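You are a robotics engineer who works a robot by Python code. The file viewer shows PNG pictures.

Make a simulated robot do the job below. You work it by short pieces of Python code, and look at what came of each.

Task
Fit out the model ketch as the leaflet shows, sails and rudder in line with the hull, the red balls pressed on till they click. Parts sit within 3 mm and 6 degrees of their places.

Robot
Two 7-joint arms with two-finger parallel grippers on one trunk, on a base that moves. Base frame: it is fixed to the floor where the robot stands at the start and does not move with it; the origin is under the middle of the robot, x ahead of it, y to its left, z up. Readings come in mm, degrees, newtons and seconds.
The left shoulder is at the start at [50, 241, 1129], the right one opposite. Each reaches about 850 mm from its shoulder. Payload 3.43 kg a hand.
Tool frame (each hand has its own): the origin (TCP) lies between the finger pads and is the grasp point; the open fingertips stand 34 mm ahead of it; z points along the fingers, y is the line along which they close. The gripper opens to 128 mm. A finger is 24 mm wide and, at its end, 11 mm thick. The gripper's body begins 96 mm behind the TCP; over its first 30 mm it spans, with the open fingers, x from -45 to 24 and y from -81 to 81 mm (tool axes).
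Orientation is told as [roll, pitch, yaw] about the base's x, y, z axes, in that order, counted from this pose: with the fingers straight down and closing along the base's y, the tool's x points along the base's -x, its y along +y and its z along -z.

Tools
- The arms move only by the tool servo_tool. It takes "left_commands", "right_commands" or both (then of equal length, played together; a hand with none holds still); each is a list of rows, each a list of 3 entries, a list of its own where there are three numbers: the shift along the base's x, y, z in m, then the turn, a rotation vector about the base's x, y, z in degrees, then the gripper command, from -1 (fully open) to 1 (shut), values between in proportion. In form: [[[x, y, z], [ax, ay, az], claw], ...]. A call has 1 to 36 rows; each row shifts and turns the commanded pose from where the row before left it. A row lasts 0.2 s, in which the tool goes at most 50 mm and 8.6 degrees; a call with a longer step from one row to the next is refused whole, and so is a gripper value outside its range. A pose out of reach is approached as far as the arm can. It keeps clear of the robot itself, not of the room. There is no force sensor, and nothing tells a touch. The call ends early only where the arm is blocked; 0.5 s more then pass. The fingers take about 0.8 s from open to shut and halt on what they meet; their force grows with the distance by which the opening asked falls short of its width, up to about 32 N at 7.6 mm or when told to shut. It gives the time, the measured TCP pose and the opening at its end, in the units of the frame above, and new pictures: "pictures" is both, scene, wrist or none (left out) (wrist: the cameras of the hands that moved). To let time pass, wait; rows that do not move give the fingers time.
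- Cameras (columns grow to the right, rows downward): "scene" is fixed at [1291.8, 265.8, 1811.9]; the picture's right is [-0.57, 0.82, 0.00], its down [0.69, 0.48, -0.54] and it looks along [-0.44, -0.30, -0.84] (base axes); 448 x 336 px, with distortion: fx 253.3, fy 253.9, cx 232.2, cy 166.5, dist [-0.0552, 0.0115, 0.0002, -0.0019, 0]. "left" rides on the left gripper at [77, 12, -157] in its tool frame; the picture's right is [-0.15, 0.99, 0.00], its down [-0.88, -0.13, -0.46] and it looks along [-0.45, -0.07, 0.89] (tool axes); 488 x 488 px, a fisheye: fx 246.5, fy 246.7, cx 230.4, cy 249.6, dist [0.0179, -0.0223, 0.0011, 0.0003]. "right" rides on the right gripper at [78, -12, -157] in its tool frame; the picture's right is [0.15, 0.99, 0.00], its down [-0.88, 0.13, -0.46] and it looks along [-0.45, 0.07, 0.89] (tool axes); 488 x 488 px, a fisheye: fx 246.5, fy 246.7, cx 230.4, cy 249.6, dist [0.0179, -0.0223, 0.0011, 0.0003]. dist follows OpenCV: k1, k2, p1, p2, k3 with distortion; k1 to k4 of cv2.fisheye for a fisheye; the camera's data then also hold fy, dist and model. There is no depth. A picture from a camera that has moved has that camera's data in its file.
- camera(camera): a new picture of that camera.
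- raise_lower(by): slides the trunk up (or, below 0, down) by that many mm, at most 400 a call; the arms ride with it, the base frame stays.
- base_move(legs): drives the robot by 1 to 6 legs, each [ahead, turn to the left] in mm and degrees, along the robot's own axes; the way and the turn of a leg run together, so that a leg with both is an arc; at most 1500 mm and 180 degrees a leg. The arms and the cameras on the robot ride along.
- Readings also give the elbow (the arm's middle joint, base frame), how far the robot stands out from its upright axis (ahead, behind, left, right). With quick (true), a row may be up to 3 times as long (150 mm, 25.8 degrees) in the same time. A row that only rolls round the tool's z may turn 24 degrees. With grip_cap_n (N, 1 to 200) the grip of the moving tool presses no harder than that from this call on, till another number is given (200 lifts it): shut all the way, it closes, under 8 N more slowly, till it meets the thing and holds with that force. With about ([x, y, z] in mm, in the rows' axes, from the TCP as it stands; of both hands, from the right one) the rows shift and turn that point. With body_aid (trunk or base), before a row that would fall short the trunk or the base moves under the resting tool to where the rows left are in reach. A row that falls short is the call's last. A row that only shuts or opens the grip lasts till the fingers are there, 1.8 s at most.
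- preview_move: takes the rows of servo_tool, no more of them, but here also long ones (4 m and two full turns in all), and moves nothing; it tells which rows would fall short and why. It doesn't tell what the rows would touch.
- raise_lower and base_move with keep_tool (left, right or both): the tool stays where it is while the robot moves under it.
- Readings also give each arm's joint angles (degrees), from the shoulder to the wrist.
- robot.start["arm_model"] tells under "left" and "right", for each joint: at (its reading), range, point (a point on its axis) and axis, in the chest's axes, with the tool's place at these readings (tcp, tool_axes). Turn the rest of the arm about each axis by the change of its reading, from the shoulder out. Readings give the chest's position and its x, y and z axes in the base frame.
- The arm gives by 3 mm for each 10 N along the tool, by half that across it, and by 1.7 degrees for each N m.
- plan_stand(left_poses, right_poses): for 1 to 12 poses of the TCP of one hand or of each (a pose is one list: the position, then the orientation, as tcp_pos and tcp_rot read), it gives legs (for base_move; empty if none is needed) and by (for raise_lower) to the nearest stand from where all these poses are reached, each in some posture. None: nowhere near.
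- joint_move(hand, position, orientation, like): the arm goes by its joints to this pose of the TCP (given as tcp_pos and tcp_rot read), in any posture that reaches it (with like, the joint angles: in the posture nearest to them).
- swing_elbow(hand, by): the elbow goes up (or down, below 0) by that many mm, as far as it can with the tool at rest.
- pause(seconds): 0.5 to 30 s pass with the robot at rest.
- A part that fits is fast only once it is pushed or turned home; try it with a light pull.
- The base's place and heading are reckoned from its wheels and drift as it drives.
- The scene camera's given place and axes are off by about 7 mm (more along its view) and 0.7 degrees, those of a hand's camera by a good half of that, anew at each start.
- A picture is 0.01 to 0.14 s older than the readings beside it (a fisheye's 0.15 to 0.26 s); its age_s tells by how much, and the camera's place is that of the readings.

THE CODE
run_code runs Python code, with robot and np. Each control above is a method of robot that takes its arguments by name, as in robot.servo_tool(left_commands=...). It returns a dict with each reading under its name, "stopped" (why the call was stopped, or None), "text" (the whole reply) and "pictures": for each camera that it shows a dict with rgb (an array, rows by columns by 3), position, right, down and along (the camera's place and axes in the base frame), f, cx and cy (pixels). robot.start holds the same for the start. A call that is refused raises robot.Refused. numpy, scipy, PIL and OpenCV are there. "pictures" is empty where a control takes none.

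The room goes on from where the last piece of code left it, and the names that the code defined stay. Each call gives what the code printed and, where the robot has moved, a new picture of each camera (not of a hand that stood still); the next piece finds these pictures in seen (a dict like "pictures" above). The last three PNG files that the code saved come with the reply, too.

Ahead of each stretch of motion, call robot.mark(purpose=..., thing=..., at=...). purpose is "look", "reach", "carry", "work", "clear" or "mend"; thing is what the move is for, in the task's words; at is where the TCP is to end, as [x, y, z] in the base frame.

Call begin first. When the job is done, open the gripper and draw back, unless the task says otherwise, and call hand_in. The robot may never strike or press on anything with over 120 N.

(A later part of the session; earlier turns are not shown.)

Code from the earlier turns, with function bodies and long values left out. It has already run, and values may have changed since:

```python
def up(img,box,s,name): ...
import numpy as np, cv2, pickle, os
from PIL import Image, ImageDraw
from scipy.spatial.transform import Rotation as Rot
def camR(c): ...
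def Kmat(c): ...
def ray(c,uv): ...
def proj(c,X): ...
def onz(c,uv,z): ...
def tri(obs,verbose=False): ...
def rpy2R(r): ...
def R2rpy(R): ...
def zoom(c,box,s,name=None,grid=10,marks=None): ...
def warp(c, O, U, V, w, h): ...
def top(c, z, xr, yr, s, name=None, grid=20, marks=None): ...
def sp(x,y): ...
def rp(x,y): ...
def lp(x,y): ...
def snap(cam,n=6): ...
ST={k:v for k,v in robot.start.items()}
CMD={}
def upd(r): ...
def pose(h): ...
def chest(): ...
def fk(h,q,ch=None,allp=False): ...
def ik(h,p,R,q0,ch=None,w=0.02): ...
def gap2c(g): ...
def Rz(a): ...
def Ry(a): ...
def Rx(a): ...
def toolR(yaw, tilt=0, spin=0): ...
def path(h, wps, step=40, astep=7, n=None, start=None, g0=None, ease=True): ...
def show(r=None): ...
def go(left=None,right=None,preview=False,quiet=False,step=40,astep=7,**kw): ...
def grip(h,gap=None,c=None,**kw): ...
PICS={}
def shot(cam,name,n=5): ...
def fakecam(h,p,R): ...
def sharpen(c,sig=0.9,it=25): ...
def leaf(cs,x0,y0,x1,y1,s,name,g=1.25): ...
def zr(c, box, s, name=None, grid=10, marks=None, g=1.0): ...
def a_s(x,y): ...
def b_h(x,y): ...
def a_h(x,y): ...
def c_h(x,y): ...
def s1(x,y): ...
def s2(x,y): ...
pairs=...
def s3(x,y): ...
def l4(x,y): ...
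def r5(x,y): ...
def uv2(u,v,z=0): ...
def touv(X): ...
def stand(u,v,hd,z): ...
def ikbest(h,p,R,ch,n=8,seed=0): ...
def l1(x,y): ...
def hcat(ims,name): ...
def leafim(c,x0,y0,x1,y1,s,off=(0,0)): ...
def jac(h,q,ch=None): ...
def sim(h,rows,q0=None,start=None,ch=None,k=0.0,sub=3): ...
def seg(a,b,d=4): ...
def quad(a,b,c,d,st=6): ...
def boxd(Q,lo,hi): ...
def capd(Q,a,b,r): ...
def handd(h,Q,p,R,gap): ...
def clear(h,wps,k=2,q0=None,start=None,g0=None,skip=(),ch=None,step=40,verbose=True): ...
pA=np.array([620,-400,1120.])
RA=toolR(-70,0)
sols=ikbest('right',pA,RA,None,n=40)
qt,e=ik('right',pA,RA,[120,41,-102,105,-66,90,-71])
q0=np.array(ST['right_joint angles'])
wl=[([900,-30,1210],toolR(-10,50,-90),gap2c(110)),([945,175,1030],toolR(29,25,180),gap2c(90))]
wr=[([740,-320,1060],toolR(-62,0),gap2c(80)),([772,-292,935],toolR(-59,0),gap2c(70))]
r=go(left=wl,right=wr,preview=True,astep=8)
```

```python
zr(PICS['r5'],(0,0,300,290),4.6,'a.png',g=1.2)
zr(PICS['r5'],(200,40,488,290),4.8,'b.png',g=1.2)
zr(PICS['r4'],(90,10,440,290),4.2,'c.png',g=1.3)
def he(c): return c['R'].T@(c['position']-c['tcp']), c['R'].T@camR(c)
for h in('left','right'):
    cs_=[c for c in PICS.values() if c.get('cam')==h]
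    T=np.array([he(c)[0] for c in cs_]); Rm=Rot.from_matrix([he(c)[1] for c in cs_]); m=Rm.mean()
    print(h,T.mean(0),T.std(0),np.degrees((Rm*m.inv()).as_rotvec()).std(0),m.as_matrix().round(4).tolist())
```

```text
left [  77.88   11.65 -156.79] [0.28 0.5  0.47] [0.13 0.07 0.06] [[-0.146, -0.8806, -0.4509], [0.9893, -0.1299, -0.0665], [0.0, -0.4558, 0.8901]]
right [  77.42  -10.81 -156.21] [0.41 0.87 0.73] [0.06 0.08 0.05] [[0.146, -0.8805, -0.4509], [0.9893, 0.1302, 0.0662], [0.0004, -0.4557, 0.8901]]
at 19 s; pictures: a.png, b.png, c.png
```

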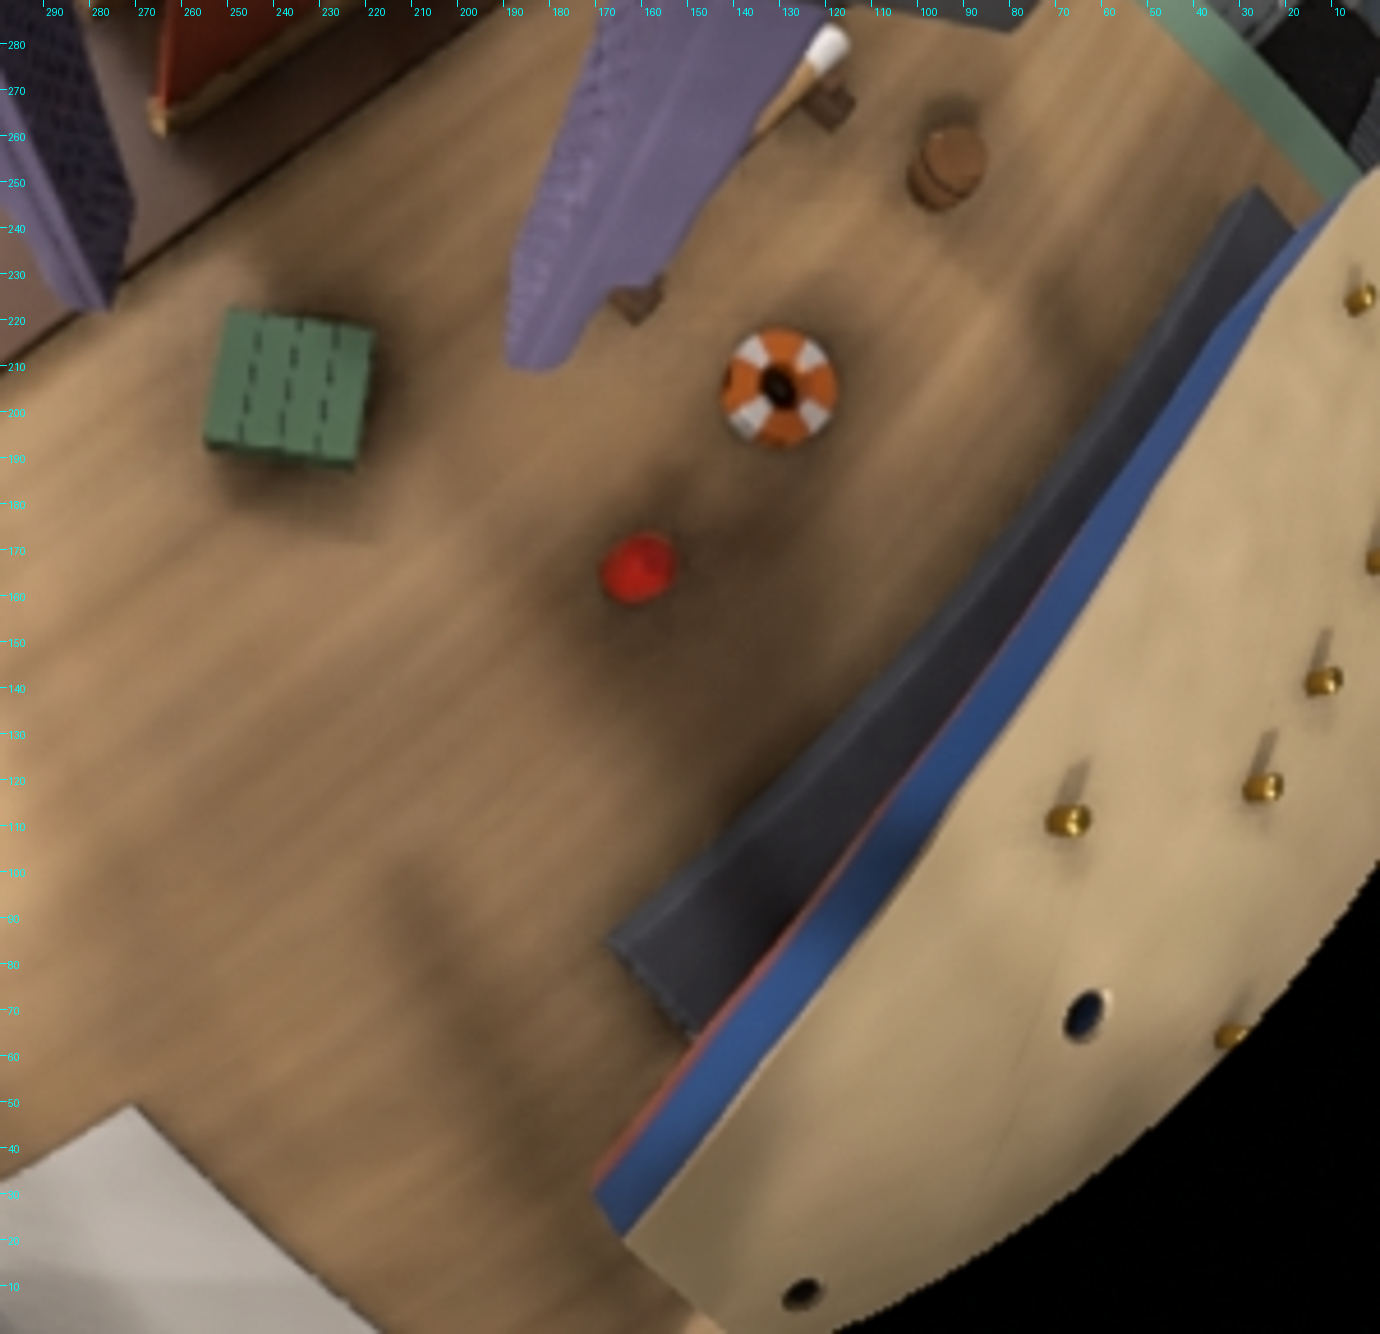

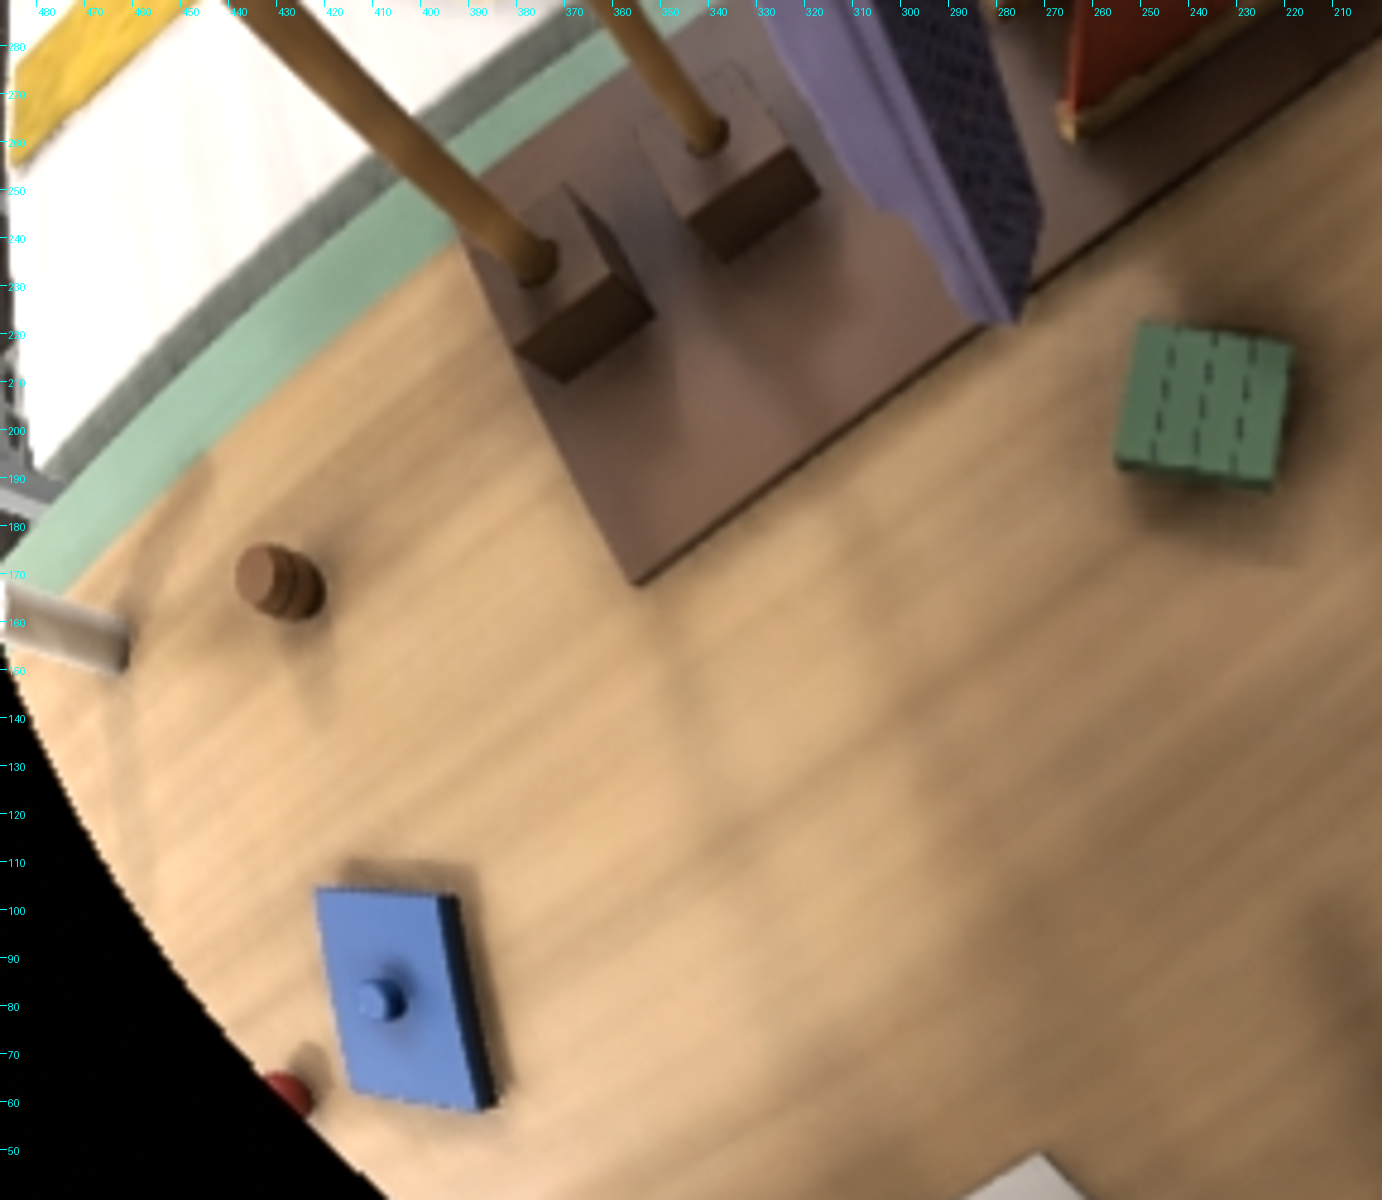

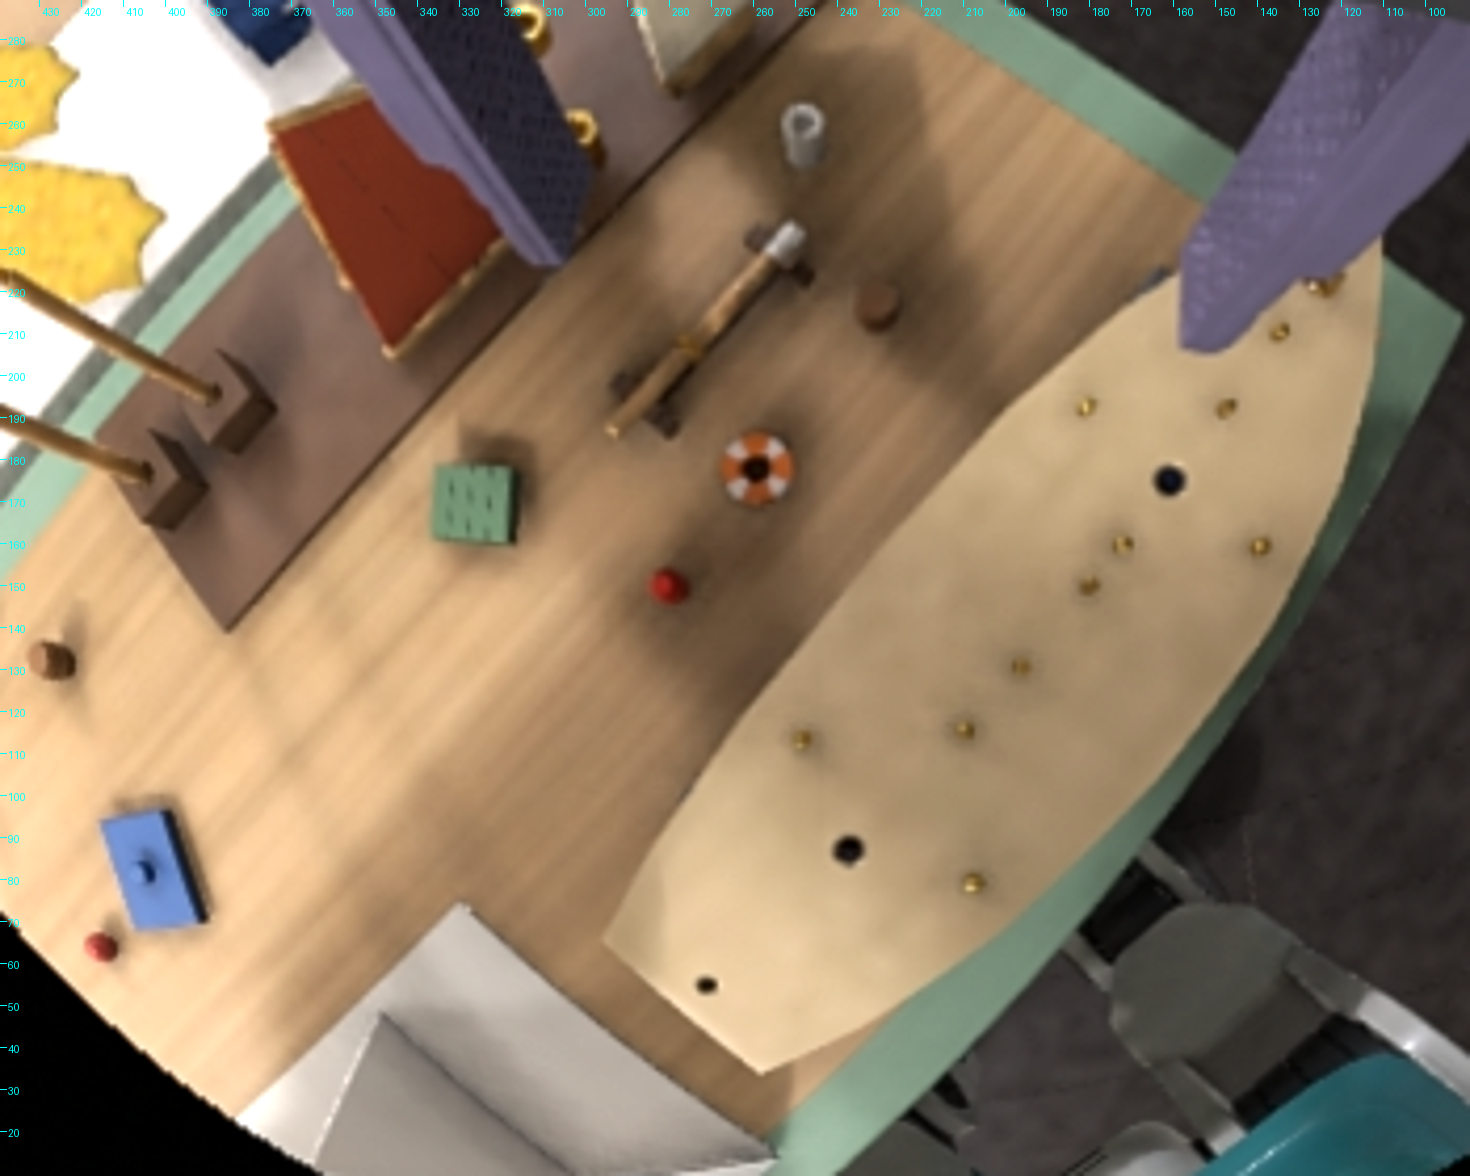

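```python
src3=r'''
import scipy.sparse as sps
HE0={'left':(np.array([77.6,11.5,-156.6]),None),'right':(np.array([77.6,-11.5,-156.6]),None)}
_m=np.array([[0.146,-0.8806,-0.4509],[0.9893,0.130,0.0664],[0,-0.4557,0.8901]]); _u,_s,_v=np.linalg.svd(_m); _m=_u@_v
HE0['right']=(HE0['right'][0],_m); _F=np.diag([1,-1,1.]); HE0['left']=(HE0['left'][0],_F@_m@np.diag([-1,1,1.]))
def rv(x): return Rot.from_rotvec(np.radians(x)).as_matrix()
def rvec(R): return np.degrees(Rot.from_matrix(R).as_rotvec())
def meas(c):
    t,M=HE0[c['cam']]; R2=camR(c)@M.T; R=rv(rvec(R2@c['R'].T)/2)@c['R']
    p2=c['position']-R2@t
    return (c['tcp']+p2)/2,R
CAL={'left':np.zeros(6),'right':np.zeros(6),'scene':np.zeros(6)}
STAND={}; DP={}; PTS={}; OBS={}; PRI=[]
def standT(k,S=None):
    s=(S or STAND).get(k,np.zeros(3)); R=Rz(s[2]); c0=np.array([600,-300,0.]); return R,c0-R@c0+np.array([s[0],s[1],0])
def toolpose(c,dp=None,S=None):
    p,R=meas(c)
    if dp is None: dp=DP.get(c.get('name'),np.zeros(6))
    p=p+dp[:3]; R=rv(dp[3:])@R
    A,b=standT(c.get('stand'),S); return A@p+b,A@R
def mkcam(c,p,R,cal):
    t,M=HE0[c['cam']]; d=dict(c); Mc=R@rv(cal[3:])@M
    d['position']=p+R@(t+cal[:3]); d['right'],d['down'],d['along']=Mc.T; return d
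def cam(c,cal=None,dp=None,S=None):
    if isinstance(c,str): c=PICS[c]
    cal=CAL[c['cam']] if cal is None else cal
    if c['cam']=='scene':
        d=dict(c); d['position']=c['position']+cal[:3]; d['right'],d['down'],d['along']=(rv(cal[3:])@camR(c)).T; return d
    p,R=toolpose(c,dp,S); d=mkcam(c,p,R,cal); d['p']=p; d['Rt']=R; return d
def tcam(c):
    if isinstance(c,str): c=PICS[c]
    return mkcam(c,np.zeros(3),np.eye(3),CAL[c['cam']])
def obs(pic,fn,d,sig=0.4):
    for k,v in d.items(): OBS[(pic,k)]=(np.array(fn(*v) if fn else v,float),sig)
def BA(verbose=True,cur=None):
    pics=sorted({k[0] for k in OBS}); cnt={}
    for k in OBS: cnt[k[1]]=cnt.get(k[1],0)+1
    pts=sorted(k for k in cnt if cnt[k]>=2 or k.startswith('T:'))
    for n in pts:
        if n not in PTS:
            PTS[n]=tri([((tcam if n.startswith('T:') else cam)(a),v[0]) for (a,b),v in OBS.items() if b==n])
    hp=[p for p in pics if PICS[p]['cam']!='scene']; sts=sorted({PICS[p]['stand'] for p in hp}-{CURSTAND[0]})
    STAND[CURSTAND[0]]=np.zeros(3)
    idx={}; x0=[]
    def add(k,v): idx[k]=slice(len(x0),len(x0)+len(v)); x0.extend(v)
    for k in CAL: add(('c',k),CAL[k])
    for k in sts: add(('s',k),STAND.get(k,np.zeros(3)))
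    for k in hp: add(('d',k),DP.get(k,np.zeros(6)))
    for k in pts: add(('p',k),PTS[k])
    x0=np.array(x0); by={p:[(b,v) for (a,b),v in OBS.items() if a==p and b in pts] for p in pics}
    blocks=[]
    for p in pics:
        c=PICS[p]
        for tool in(False,True):
            L=[(b,v) for b,v in by[p] if b.startswith('T:')==tool]
            if not L: continue
            keys=[('c',c['cam'])]+([('d',p)] if c['cam']!='scene' and not tool else [])+([('s',c['stand'])] if c['cam']!='scene' and c['stand'] in sts and not tool else [])
            blocks.append((p,tool,L,keys))
    def bres(x,blk,Xs):
        p,tool,L,keys=blk; c=PICS[p]; cal=x[idx[('c',c['cam'])]]
        if tool: cc=mkcam(c,np.zeros(3),np.eye(3),cal)
        elif c['cam']=='scene': cc=cam(c,cal)
        else: cc=cam(c,cal,x[idx[('d',p)]],{CURSTAND[0]:np.zeros(3),**{k:x[idx[('s',k)]] for k in sts}})
        return cc,((proj(cc,Xs)-np.array([v[0] for b,v in L]))/np.array([v[1] for b,v in L])[:,None])
    pw=np.zeros(len(x0))
    for k,s in idx.items():
        if k[0]=='c': pw[s]=[1/6]*3+[1/.5]*3 if k[1]=='scene' else [1/2.6]*3+[1/.28]*3
        if k[0]=='s': pw[s]=[1/15,1/15,1/1.5]
        if k[0]=='d': pw[s]=[1/.5]*3+[1/.07]*3
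    x=x0.copy(); n=len(x)
    for it in range(12):
        H=np.diag(pw**2+1e-9); g=pw**2*x; RES={}
        for blk in blocks:
            p,tool,L,keys=blk; Xs=np.array([x[idx[('p',b)]] for b,v in L]); cc,r=bres(x,blk,Xs); m=len(L)
            w=np.repeat(1/np.sqrt(1+(np.linalg.norm(r,axis=1)/2.5)**2),2)
            cols=[];J=[]
            for k in keys:
                for j in range(idx[k].start,idx[k].stop):
                    y=x.copy(); y[j]+=1e-3; J.append((bres(y,blk,Xs)[1]-r).ravel()/1e-3); cols.append(j)
            sg=np.array([v[1] for b,v in L])[:,None]; u0=proj(cc,Xs)
            for a in range(3):
                d=(proj(cc,Xs+np.eye(3)[a]*1e-2)-u0)/sg/1e-2
                for i,(b,v) in enumerate(L):
                    col=np.zeros(2*m); col[2*i:2*i+2]=d[i]; J.append(col); cols.append(idx[('p',b)].start+a)
            J=np.array(J).T*w[:,None]; H[np.ix_(cols,cols)]+=J.T@J; g[cols]+=J.T@(r.ravel()*w)
            for i,(b,v) in enumerate(L): RES[(p,b)]=r[i]*v[1]
        for names,fn in PRI:
            if not all(('p',k) in idx for k in names): continue
            cols=[j for k in names for j in range(idx[('p',k)].start,idx[('p',k)].stop)]; z=x[cols]; r=np.atleast_1d(fn(z.reshape(-1,3)))
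            J=np.array([(np.atleast_1d(fn((z+np.eye(len(z))[j]*1e-3).reshape(-1,3)))-r)/1e-3 for j in range(len(z))]).T
            H[np.ix_(cols,cols)]+=J.T@J; g[cols]+=J.T@r
        dx=-np.linalg.solve(H,g); x+=dx
        if np.abs(dx).max()<2e-3: break
    sd=np.sqrt(np.diag(np.linalg.inv(H))); SD={}
    for k,s in idx.items():
        {'c':CAL,'s':STAND,'d':DP,'p':PTS}[k[0]][k[1]]=x[s].copy(); SD[k[1]]=sd[s]
    if verbose:
        print('rms px',np.sqrt(np.mean([r@r for r in RES.values()])/2).round(2),'big',{k:v.round(1).tolist() for k,v in RES.items() if np.linalg.norm(v)>1.1})
        for k in CAL: print(k,CAL[k],SD[k])
        for k in sts: print('stand',k,STAND[k],SD[k])
    return SD,RES
CURSTAND=[1]
def shot(cm,name,n=5):
    c=snap(cm,n); c.pop('f32')
    c['cam']=cm; c['name']=name; c['stand']=CURSTAND[0]; c['base']=list(ST['robot x, y, heading']); c['t']=ST['time_s']
    if cm!='scene': c['tcp'],c['R']=pose(cm); c['gap']=ST[cm+'_finger_gap']; c['q']=ST[cm+'_joint angles']; c['chest']=chest(); c['cmd']=CMD.get(cm)
    PICS[name]=c; pickle.dump(c,open('pic_'+name+'.pkl','wb')); return c
def Z(box,s): return lambda X,Y:(box[2]-X/s-.5,box[3]-Y/s-.5)
'''
open('ba.py','w').write(src3); exec(src3)
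for k,c in PICS.items(): c['name']=k; c['stand']=0 if k in('S0','S1','L0','R0','leaf1','leaf2','hull1','hull2') else 1
for k,(a,b) in pairs.items():
    if k in('bowtip','jibclew','ring','hatch','rackC'): continue
    kk={'barrel1':'bar1top','barrel2':'bar2mid','roofC':'knob'}.get(k,k)
    OBS[('S0',kk)]=(np.array(a),.5); OBS[('hull1',kk)]=(np.array(b),.4)
del OBS[('S0','bar1top')]; obs('hull1',a_h,{'bar1top':(941,957),'rackC':(30,510),'hat1':(268,657),'hat2':(372,628),'hat3':(417,697),'hat4':(313,729)})
obs('hull1',c_h,{'bar2top':(829,355),'roof1':(563,522),'roof2':(636,612),'roof3':(437,707),'roof4':(369,612)})
obs('S0',s1,{'rackC':(995,822)}); obs('S0',sp,{'plateC':(598,405)})
obs('hull1',b_h,{'barP':(429,122),'barS':(317,325),'cabA':(504,263),'cabF':(608,293),'hatA':(745,325),'hatF':(819,340),'lanP':(953,232),'lanS':(918,494),'jibA':(1066,369),'jibF':(1206,373)},.3)
obs('r5',Z((0,0,300,290),4.6),{'hmiz':(1084,1016),'hrud':(802,1293),'sternP':(623,1238),'ringC':(779,387),'bar1top':(951,157),'red':(638,568),'plateC':(133,1104),'hat2':(228,307),'hat3':(375,329),'hat4':(354,461),'hat1':(205,440),'barP':(1068,821),'cabA':(1263,788),'cabF':(1324,680),'lanP':(1360,298)})
obs('r5',Z((200,40,488,290),4.8),{'rackC':(636,581),'roof1':(316,887),'roof2':(437,897),'roof3':(477,1107),'roof4':(352,1088),'knob':(375,998),'bar2top':(255,579),'mainbase':(538,262),'mizbase':(708,136)})
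obs('r4',Z((90,10,440,290),4.2),{'hmain':(1169,480),'hmiz':(848,850),'hrud':(707,985),'sternP':(603,940),'sternS':(762,1074),'ringC':(757,468),'red':(669,586),'bar1top':(877,302),'plateC':(463,903),'rackC':(227,629),'slvS':(803,123),'roof1':(101,821),'roof2':(163,811),'roof3':(199,921),'roof4':(137,930),'knob':(141,872),'ball1':(101,946),'bar2top':(42,660),'mainbase':(143,471),'mizbase':(213,393),'redpeak':(270,125),'barP':(802,739),'barS':(973,883),'cabA':(965,730),'cabF':(1021,666),'hatA':(1088,585),'hatF':(1123,544),'lanP':(1086,406),'lanS':(1261,546),'jibA':(1226,407),'jibF':(1280,331),'hat2':(437,465),'hat3':(513,466),'hat4':(510,543),'hat1':(433,539)})
obs('r3',Z((270,0,488,190),6.5),{'bar1top':(918,1110),'slvS':(1059,848),'redpeak':(322,241),'jibtop':(869,315),'redring':(727,422),'mainbase':(153,413),'mizbase':(264,440),'miztop':(77,72),'tabFR':(1400,338)})
del OBS[('r3','tabFR')]
obs('l3',Z((20,0,300,180),5),{'miztop':(507,382),'redpeak':(1021,268),'jibtop':(1279,82),'mizbase':(560,838),'maintop':(191,124)})
SD,RES=BA()
for k in PTS: print(k,PTS[k].round(1),SD[k].round(1))
```

```text
rms px 0.27 big {('S0', 'mizbase'): [0.7, -1.0], ('hull1', 'sternP'): [-1.9, 0.3], ('hull1', 'bar1top'): [0.8, -1.2]}
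left [ 6.49 -1.32 -1.41  0.16  0.29  0.37] [1.72 1.87 1.79 0.23 0.23 0.19]
right [ 3.32 -0.   -4.62 -0.02  0.02  0.19] [1.06 1.78 1.47 0.12 0.12 0.12]
scene [-4.93  0.8  -4.84  0.05 -0.27  0.09] [4.41 4.18 4.28 0.22 0.23 0.15]
stand 0 [-2.96  0.96 -0.09] [1.52 1.17 0.13]
ball1 [843.8  68.6 803.1] [1.9 2.2 2.5]
bar1top [ 663.3 -473.1  816.1] [1.6 1.5 2. ]
bar2mid [953.5 -59.4 808.7] [2.4 2.  2.5]
bar2top [948.  -61.6 824.1] [3.5 2.8 4. ]
barP [ 591.6 -289.   904. ] [1.5 1.4 1.7]
barS [ 513.9 -269.4  901.9] [1.6 1.5 2.1]
bowend [ 741.7 -357.8  812. ] [2.5 1.6 2.9]
cabA [ 543.3 -318.7  903.9] [1.6 1.4 1.7]
cabF [ 536.3 -348.1  904.1] [1.6 1.5 1.8]
cabpin1 [970.6 193.5 825.1] [2.4 2.5 2.6]
cabpin2 [1001.3  210.6  825.4] [2.4 2.6 2.7]
green [1058.9  170.4  805.1] [2.5 2.5 2.8]
hat1 [ 788.9 -266.3  809.5] [1.6 1.4 2.3]
hat2 [ 808.7 -298.3  808.7] [1.6 1.4 2.4]
hat3 [ 773.8 -318.2  810.2] [1.6 1.4 2.2]
hat4 [ 755.6 -286.4  809.6] [1.5 1.4 2.2]
hatA [ 527.6 -385.   903.7] [1.6 1.5 2.1]
hatF [ 522.4 -404.4  904.1] [1.7 1.5 2.2]
hmain [ 515.4 -435.3  898.6] [1.7 1.6 2.2]
hmiz [ 557.6 -260.1  898.6] [1.6 1.4 1.8]
hrud [ 574.9 -187.2  898.4] [1.6 1.4 1.8]
jibA [ 506.9 -469.7  904.3] [1.7 1.7 2.3]
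jibF [ 497.6 -508.5  904.9] [1.7 1.8 2.3]
jibtop [ 820.5 -528.9  982.1] [1.7 1.5 1.9]
knob [838.8  -3.2 810.5] [1.7 2.  2.4]
lanP [ 557.3 -445.9  904.1] [1.6 1.5 1.8]
lanS [ 473.2 -425.2  904.6] [1.7 1.6 2.3]
mainbase [ 940.6 -196.6  831.9] [1.9 1.4 2.4]
mizbase [ 927.4 -255.5  833.3] [1.7 1.3 2.2]
miztop [ 926.6 -256.2 1003.4] [1.8 1.5 1.8]
plateC [ 689.5 -116.4  794.3] [1.5 1.6 2.8]
rackC [ 867.2 -154.4  798.9] [1.7 1.5 2.4]
red [ 680.1 -309.5  806.1] [1.5 1.5 2.7]
redpeak [ 856.2 -368.7  991.7] [1.4 1.3 1.7]
redring [ 837.1 -476.   929.2] [2.  1.5 2.1]
ringC [ 673.7 -378.2  800.9] [1.6 1.7 2.6]
roof1 [877.1  -5.2 805.6] [2.3 2.7 3.3]
roof2 [846.9 -42.6 803.8] [2.  2.3 3.1]
roof3 [799.1  -2.9 802.5] [1.8 2.5 3.1]
roof4 [829.6  36.9 802. ] [2.  2.7 3.1]
slvL [1008.7   36.2  856.4] [2.4 2.1 2.4]
slvS [ 738.4 -536.8  827.8] [1.8 1.6 2.4]
sternP [ 615.4 -181.8  897. ] [1.6 1.4 1.9]
sternS [ 541.1 -163.7  898.1] [1.6 1.6 2.1]
tabFL [1146.1  357.6  790.7] [2.8 3.1 3.2]
tabFR [ 942.3 -725.4  796. ] [3.2 2.7 3.1]
at 19 s; pictures: none, as the robot has not moved
```

```python
def draw(c,box,s,lines,name=None,g=1.2,grid=10,col=(0,255,0),cc=None):
    im=zr(c,box,s,None,grid,None,g); d=ImageDraw.Draw(im); x0,y0,x1,y1=[int(round(b)) for b in box]
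    for L in lines:
        uv=proj(cc or c,np.array(L).reshape(-1,3))
        for u in uv:
            X,Y=(x1-u[0]-.5)*s,(y1-u[1]-.5)*s; d.ellipse([X-.8,Y-.8,X+.8,Y+.8],fill=col)
    if name: im.save(name)
    return im
def boxl(lo,hi,st=1.0):
    L=[]; C=[lo,hi]
    for a in range(3):
        for i in(0,1):
            for j in(0,1):
                p=np.zeros(3);q=np.zeros(3); b,c_=(a+1)%3,(a+2)%3
                p[a]=lo[a];q[a]=hi[a];p[b]=q[b]=C[i][b];p[c_]=q[c_]=C[j][c_]; L.append(seg(p,q,st))
    return np.vstack(L)
def fing(gap): return [boxl([-12,gap/2,-20],[12,gap/2+11,34]),boxl([-12,-gap/2-11,-20],[12,-gap/2,34])]
c=tcam('r5'); draw(c,(140,195,330,290),8,fing(70.3),'a.png',g=1.5)
c=tcam('hull1'); hcat([draw(c,(290,215,370,295),9,fing(128),g=1.5),draw(c,(100,195,180,275),9,fing(128),g=1.5)],'b.png')
c=tcam('l5'); draw(c,(140,195,330,290),8,fing(90),'c.png',g=1.5)
```

```text
at 19 s; pictures: a.png, b.png, c.png
```

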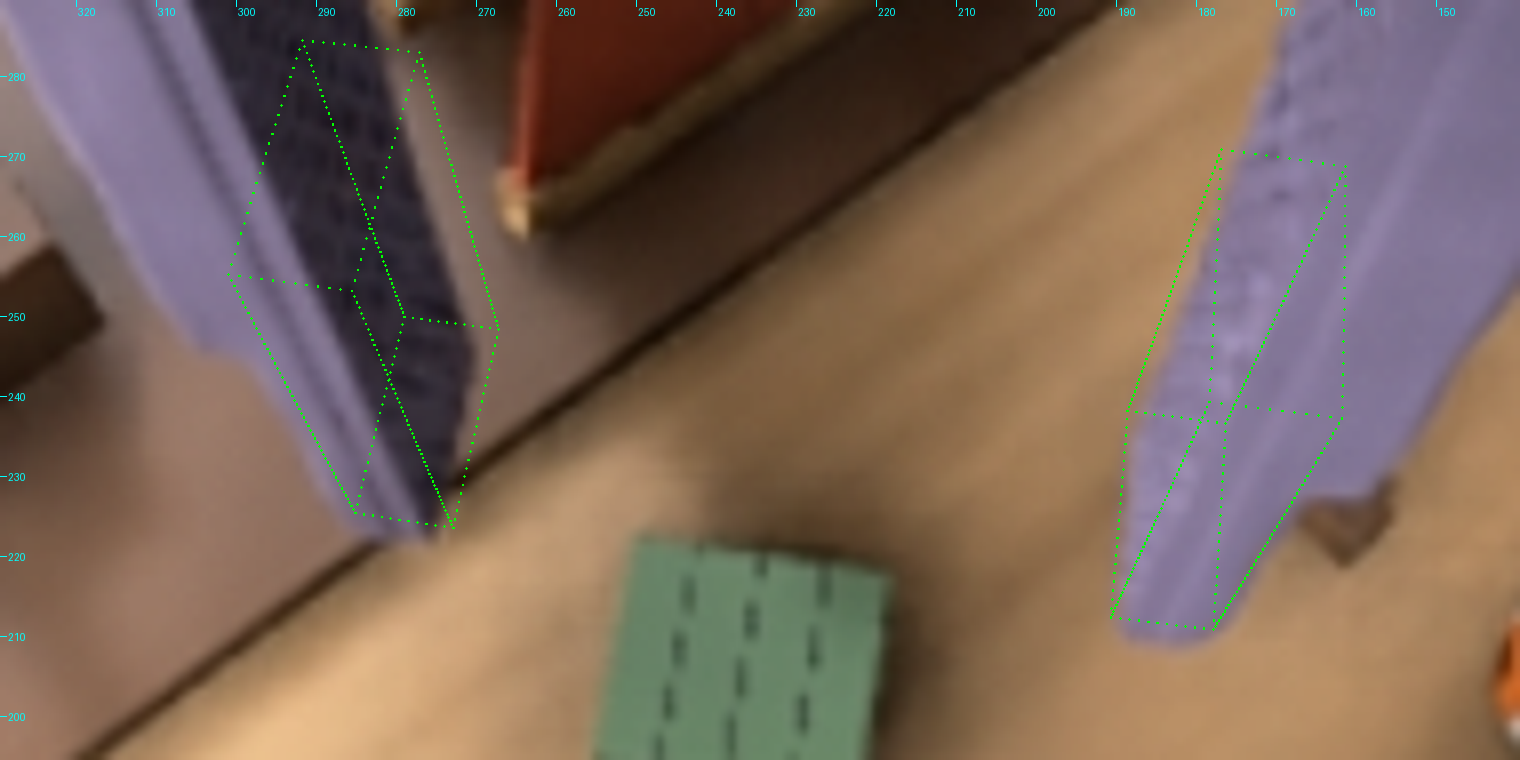

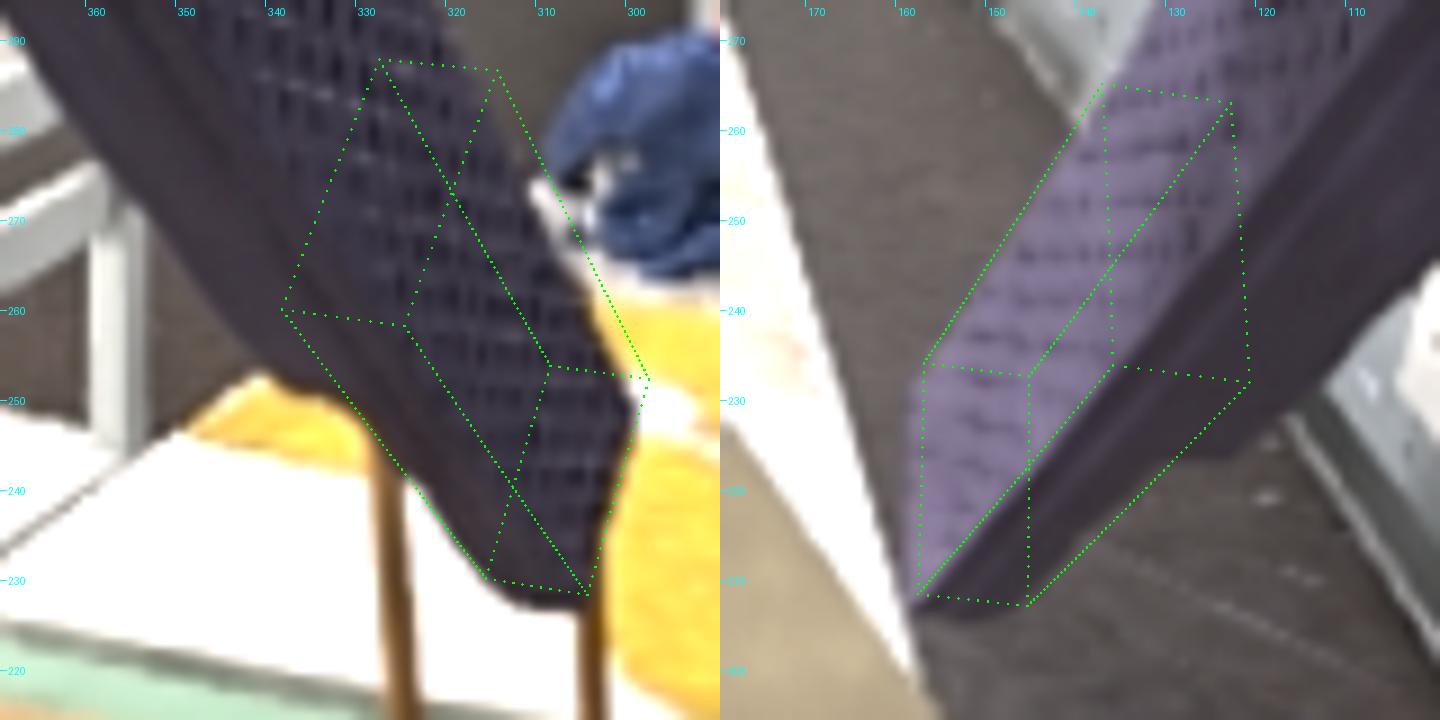

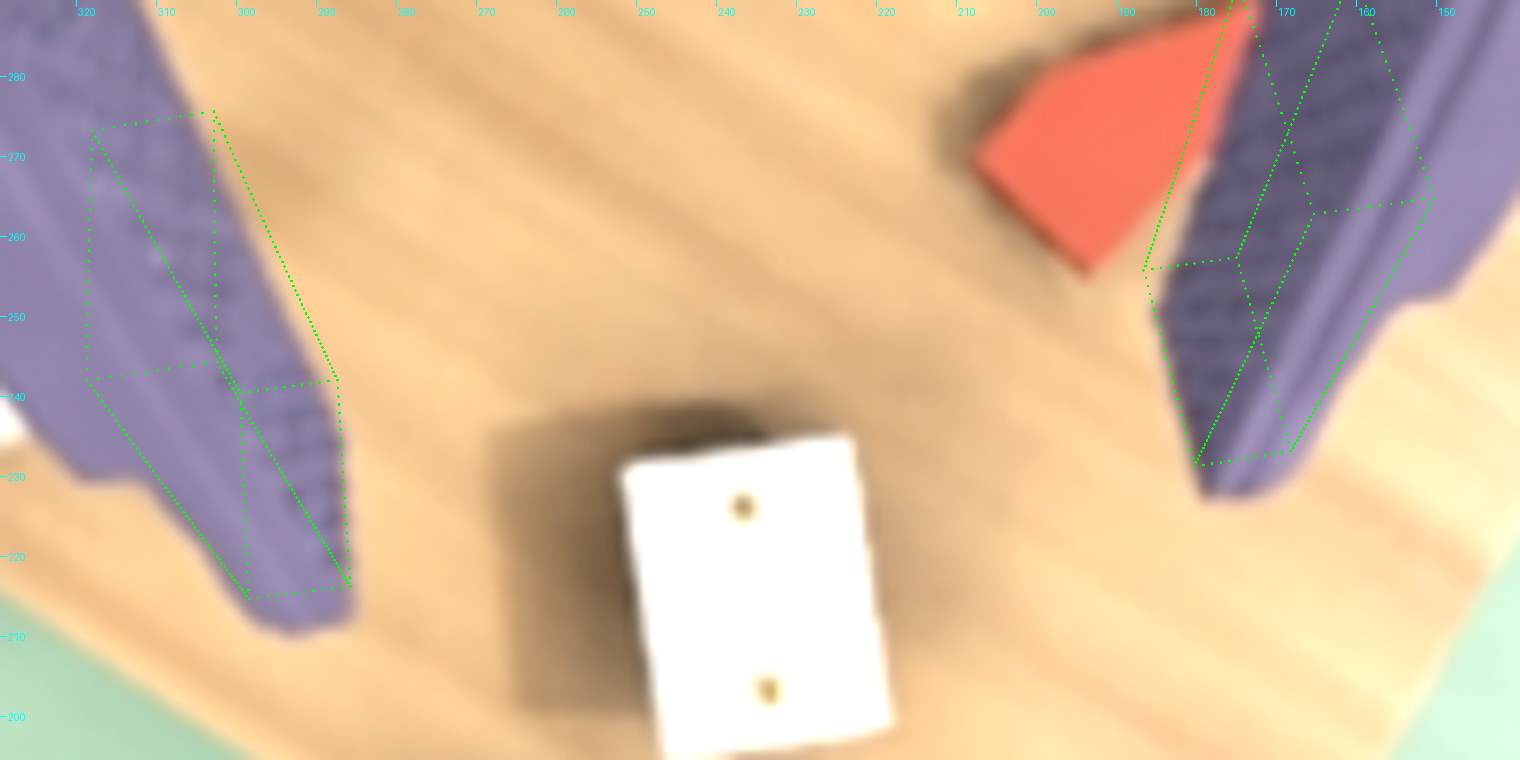

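```python
FING=[]
def addf(pic,tag,gap,d):
    for k,uv in d.items():
        sy=1 if k[0]=='+' else -1; sx=1 if k[1]=='n' else -1; nm='T:%s%s'%(tag,k)
        OBS[(pic,nm)]=(np.array(uv,float),.6); PTS[nm]=np.array([12.*sx,sy*gap/2,34.]); FING.append((nm,sx,sy,gap))
def fprior(X):
    d=np.array([[(x[0]-12*sx)*sx,(x[1]*sy-g/2),x[2]-34] for x,(nm,sx,sy,g) in zip(X,FING)]); m=d.mean(0)
    return np.r_[((d-m)/.3).ravel(),m/[.6,1.0,.6]]
z=Z((140,195,330,290),8)
addf('r5','r70',70.3,{'+n':z(440,541),'+f':z(477,352),'-n':z(1116,638),'-f':z(1128,427)})
za=Z((290,215,370,295),9); zb=Z((100,195,180,275),9)
addf('hull1','r128',128,{'+n':za(587,612),'+f':za(638,405),'-n':zb(187,612),'-f':zb(189,382)})
addf('l5','l90',89.8,{'+n':z(354,625),'+f':z(337,412),'-n':z(1201,501),'-f':z(1153,313)})
PRI[:]=[([f[0] for f in FING],fprior)]
c=tcam('L0'); hcat([draw(c,(295,195,375,275),9,fing(128),g=1.5),draw(c,(110,215,190,295),9,fing(128),g=1.5)],'a.png')
zr(sharpen(PICS['l5'],.9,10),(160,100,390,300),6,'b.png',g=1.0)
SD,RES=BA()
```

```text
rms px 0.29 big {('hull1', 'sternP'): [-1.8, 0.2], ('hull1', 'bar1top'): [0.9, -1.2]}
left [ 3.88 -0.95 -3.92  0.29  0.18  0.32] [1.05 0.84 1.   0.2  0.21 0.15]
right [ 2.44 -0.5  -7.21  0.03 -0.01  0.25] [0.58 0.54 0.83 0.11 0.12 0.1 ]
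scene [-5.76  0.33 -4.18 -0.06 -0.27  0.04] [4.35 4.1  4.24 0.21 0.23 0.15]
stand 0 [-2.16  0.65 -0.06] [1.14 0.78 0.12]
at 19 s; pictures: a.png, b.png
```

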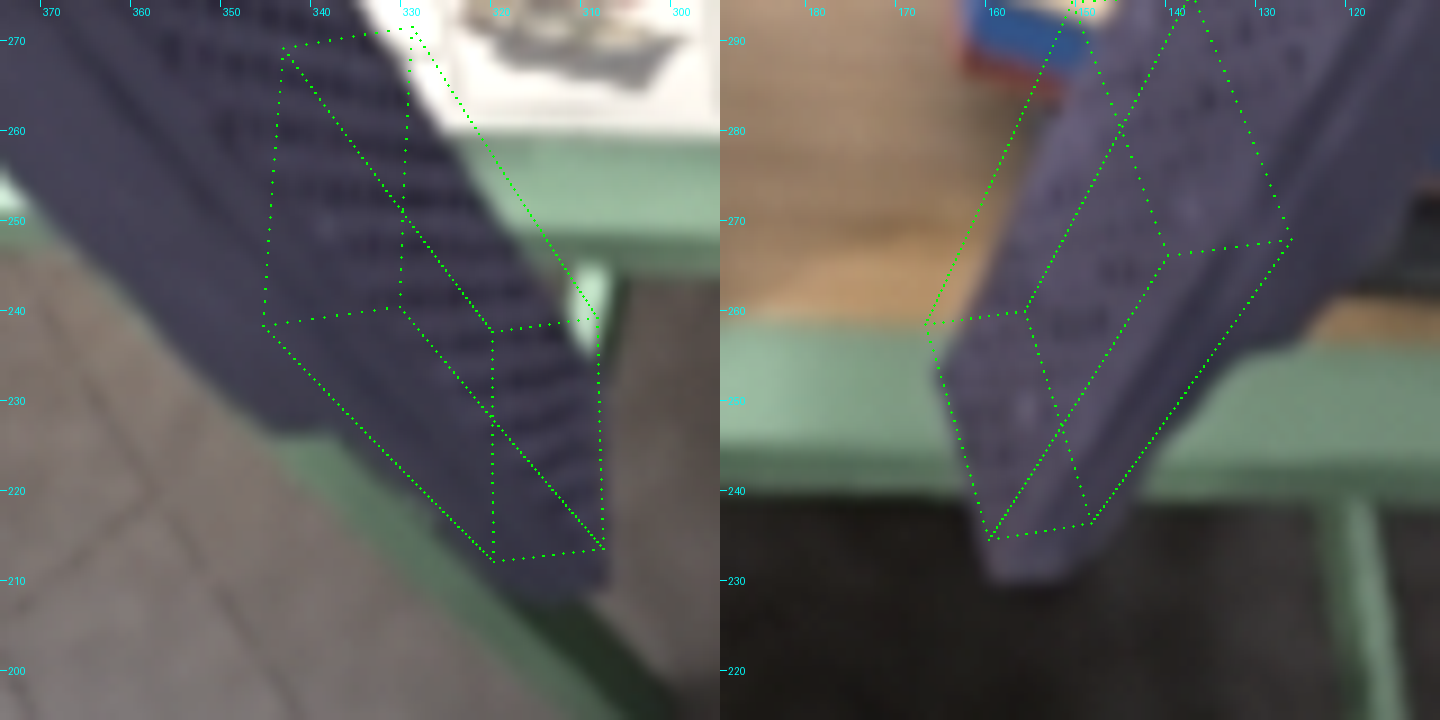

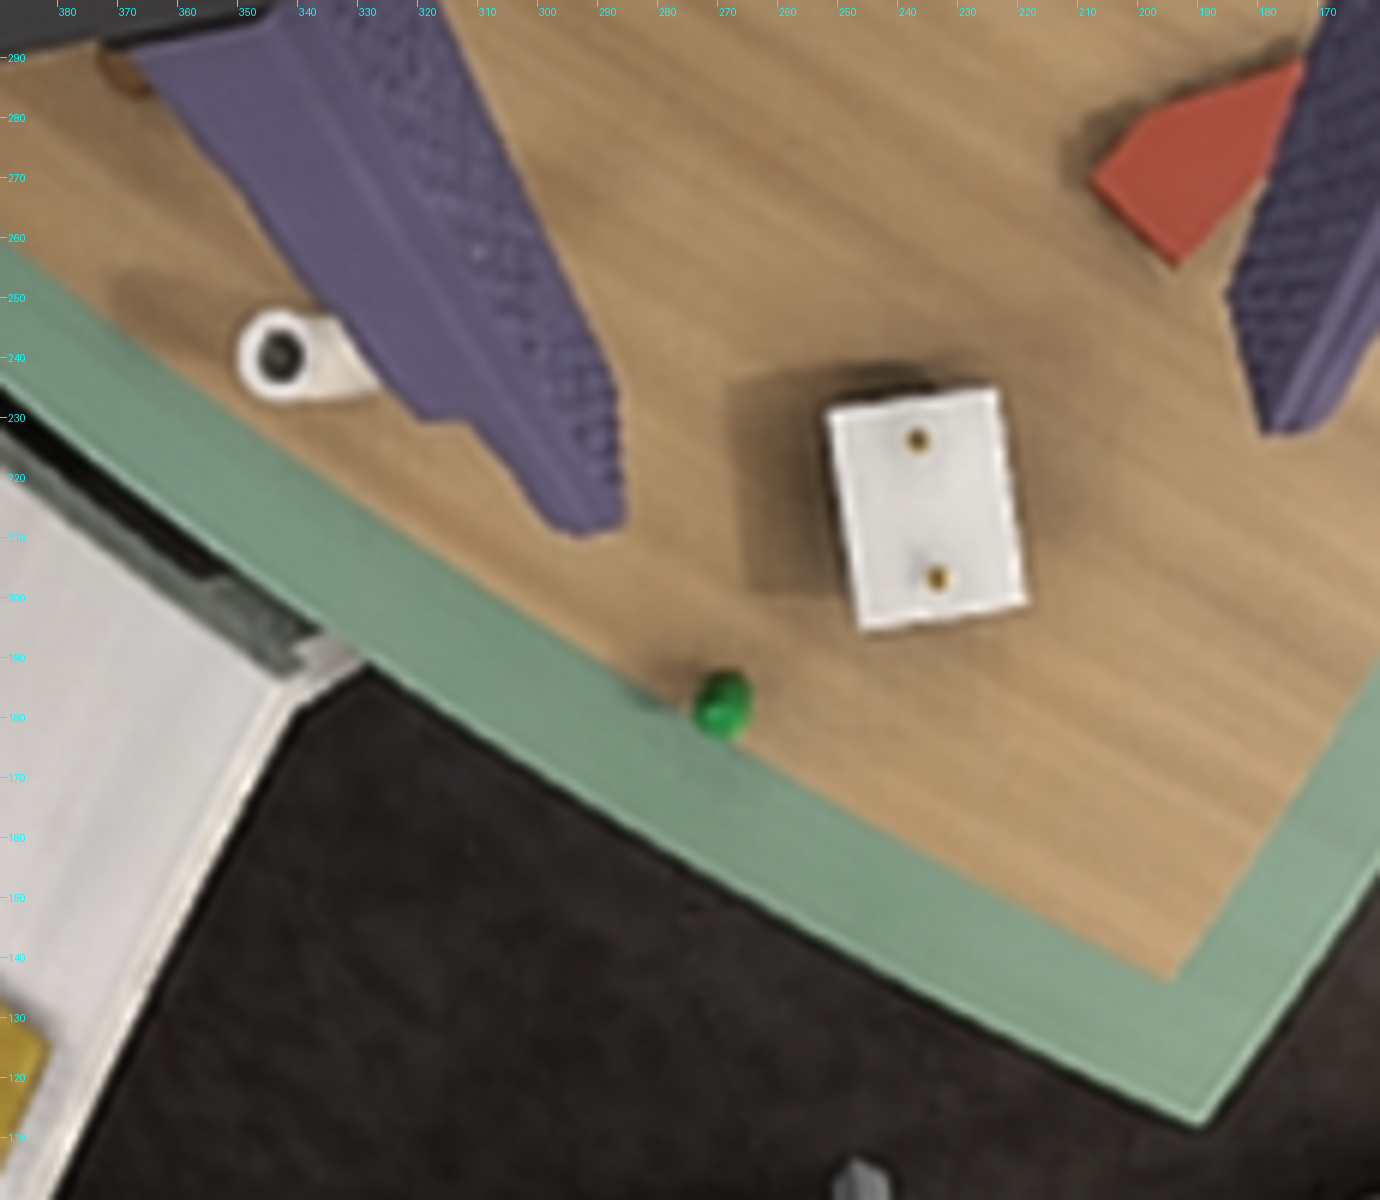

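```python
za=Z((295,195,375,275),9); zb=Z((110,215,190,295),9)
addf('L0','l128',128,{'+n':za(608,593),'+f':za(596,357),'-n':zb(987-720,583),'-f':zb(927-720,373)})
PRI[:]=[([f[0] for f in FING],fprior)]
obs('l5',Z((160,100,390,300),6),{'cabpin1':(918,440),'cabpin2':(936,577),'green':(723,704),'slvL':(281,356),'tabFL':(1202,1125),'woodFL':(1172,982),'cab1':(826,409),'cab2':(997,388),'cab3':(1028,602),'cab4':(860,631),'rudA':(1089,179),'rudB':(1176,267)})
obs('S0',s2,{'cab1':(518,567),'cab2':(625,575),'cab3':(622,712),'cab4':(510,708),'rudA':(697,488),'rudB':(745,547)},.6)
obs('S0',sp,{'woodFL':(768,992)},.6); obs('hull1',c_h,{'woodFL':(172,118),'cab2':(142,258),'cab1':(263,243),'cab4':(274,167),'cab3':(168,180)},.6)
src3=src3.replace("[1/2.6]*3+[1/.28]*3","[1/3,1/3,1/5]+[1/.3]*3")
exec(src3[src3.index('def BA('):src3.index('CURSTAND=[1]')])
SD,RES=BA()
for k in PTS:
    if k[:3] in('hat','cab','T:r','T:l','woo','tab','pla','rac','hma','hmi','hru'): print(k,PTS[k].round(1),SD[k].round(1))
for k in DP: print(k,DP[k])
```

```text
rms px 0.29 big {('hull1', 'sternP'): [-1.8, 0.3], ('hull1', 'bar1top'): [0.8, -1.2], ('hull1', 'woodFL'): [1.2, 1.2]}
left [ 4.75 -1.15 -4.98  0.27  0.02  0.33] [0.94 0.77 0.84 0.18 0.19 0.12]
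right [ 2.67 -0.5  -7.9   0.03  0.    0.28] [0.58 0.53 0.83 0.11 0.12 0.09]
scene [-5.92 -0.05 -3.79 -0.05 -0.27  0.01] [3.9  3.73 3.6  0.2  0.22 0.12]
stand 0 [-1.74  0.78 -0.05] [1.11 0.77 0.12]
cabA [ 542.7 -319.3  907.3] [0.6 0.7 1.1]
cabF [ 535.7 -348.8  907.6] [0.7 0.8 1.2]
cabpin1 [969.9 191.2 828.9] [0.9 0.9 2. ]
cabpin2 [1001.5  208.5  829.1] [1.  1.  2.1]
hat1 [ 788.3 -267.3  812.9] [0.9 0.7 1.8]
hat2 [ 808.  -299.3  812.1] [1.  0.7 1.9]
hat3 [ 773.2 -319.1  813.6] [0.8 0.7 1.7]
hat4 [ 755.  -287.4  813. ] [0.8 0.7 1.7]
hatA [ 527.  -385.6  907.2] [0.8 0.8 1.7]
hatF [ 521.8 -404.9  907.6] [0.8 0.9 1.7]
hmain [ 514.7 -435.8  902.2] [0.8 1.  1.8]
hmiz [ 557.1 -260.8  902. ] [0.7 0.7 1.2]
hrud [ 574.5 -187.9  901.7] [0.6 0.7 1.2]
plateC [ 689.1 -117.3  797.8] [0.7 1.1 2.3]
rackC [ 866.4 -155.7  802.6] [1.1 0.8 1.8]
tabFL [1144.7  355.6  794.5] [1.7 1.7 2.5]
tabFR [ 940.5 -725.8  799.9] [2.7 2.3 2.6]
T:r70+n [11.9 36.1 34.3] [0.3 0.4 0.6]
T:r70+f [-11.9  36.3  34.3] [0.3 0.4 0.6]
T:r70-n [ 12.  -36.3  34.3] [0.3 0.4 0.6]
T:r70-f [-12.  -36.2  34.3] [0.3 0.4 0.6]
T:r128+n [11.9 64.8 34.3] [0.3 0.4 0.6]
T:r128+f [-11.9  65.   34.3] [0.3 0.4 0.6]
T:r128-n [ 12.  -64.9  34.3] [0.3 0.4 0.6]
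T:r128-f [-12.  -64.8  34.3] [0.3 0.4 0.6]
T:l90+n [12.  45.8 34.3] [0.3 0.4 0.6]
T:l90+f [-12.1  45.8  34.2] [0.3 0.4 0.6]
T:l90-n [ 11.9 -45.9  34.3] [0.3 0.4 0.6]
T:l90-f [-11.9 -45.9  34.3] [0.3 0.4 0.6]
T:l128+n [12.  64.9 34.3] [0.3 0.4 0.6]
T:l128+f [-12.1  65.   34.2] [0.3 0.4 0.6]
T:l128-n [ 12.  -64.8  34.3] [0.3 0.4 0.6]
T:l128-f [-11.9 -64.9  34.4] [0.3 0.4 0.6]
cab1 [971.2 165.9 824.9] [1.  0.9 2.5]
cab2 [949.8 205.7 826.1] [1.  1.  2.5]
cab3 [1000.   234.2  825.1] [1.  1.1 2.7]
cab4 [1023.1  195.5  823.3] [1.1 1.  2.8]
woodFL [1097.5  323.1  799.9] [1.7 1.8 3.5]
hull1 [-0.    0.    0.01  0.08  0.05 -0.  ]
l3 [-0.12 -0.07 -0.21  0.01 -0.01 -0.02]
r3 [ 0.28 -0.41 -0.04 -0.08 -0.02 -0.07]
r4 [ 0.04  0.48  0.23  0.14 -0.07  0.09]
r5 [-0.14 -0.01  0.06 -0.14  0.02 -0.03]
l5 [-0.01  0.01 -0.04 -0.    0.   -0.01]
L0 [0. 0. 0. 0. 0. 0.]
at 19 s; pictures: none, as the robot has not moved
```

```python
def swung(h,by,q0=None):
    q=np.array(ST[h+'_joint angles'] if q0 is None else q0,float); p,R,J,pts=jac(h,q); z0=pts[3][2]
    for i in range(400):
        Pt,RR,J,pts=jac(h,q); n=np.linalg.svd(J)[2][-1]; dz=jac(h,q+n*.1)[3][3][2]-pts[3][2]
        if abs(dz)<.01 or (pts[3][2]-z0)*np.sign(by)>=abs(by): break
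        q=q+n*np.sign(dz*by)*1.0+np.degrees(np.linalg.pinv(J)@np.r_[p-Pt,np.radians(rvec(R@RR.T))*300])
    return q,pts[3]
for by in(80,120,160):
    q,el=swung('left',by); print(by,q.round(),touv(el).round())
    clear('left',[([977.2,195.3,836.8],toolR(29.5,25,180))],q0=q,k=0)
robot.mark(purpose='reach',thing='cabin',at=[977,195,837])
upd(robot.swing_elbow(hand='left',by=120)); show()
```

```text
80 [ 120.   68. -124.   99. -106.   78.   84.] [ 580.  452. 1284.]
left 6 rows; end q [  94.   58. -130.   81. -112.   50.   91.] elbow [ 630.  415. 1226.] maxerr 0.0 margins [53. 80. 17. 46. 52. 40. 81.] 
    {'board': (53, 'fore', 5)}
120 [ 133.   62. -144.   99.  -99.   70.   85.] [ 580.  439. 1324.]
left 6 rows; end q [ 102.   53. -146.   81. -106.   43.   94.] elbow [ 644.  396. 1252.] maxerr 0.0 margins [39. 76.  1. 46. 58. 48. 78.] 
    {'board': (68, 'fore', 5)}
160 [ 141.   54. -159.   99.  -92.   61.   86.] [ 583.  416. 1364.]
left 6 rows; end q [ 102.   52. -146.   81. -106.   43.   95.] elbow [ 645.  395. 1253.] maxerr 0.0 margins [38. 75.  0. 46. 58. 49. 77.] 
    {'board': (69, 'fore', 5)}
left [ 946.   172.9 1031.1] [  -0.2   25.2 -151.1] gap 89.8 q [133.2, 62.2, -143.0, 99.3, -99.3, 70.8, 85.2] el [647.6, 330.1, 1318.9]
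right [ 772.2 -292.4  933.8] [  0.    0.  -59.1] gap 70.5 q [94.1, 6.7, -107.6, 68.4, -79.7, 75.7, -83.6] el [527.4, -454.1, 1238.4]
t 21.4 base [295.0, -77.0, -22.5] chest [295.1, -77.1, 1224.6] stopped None
at 21 s; pictures: scene
```

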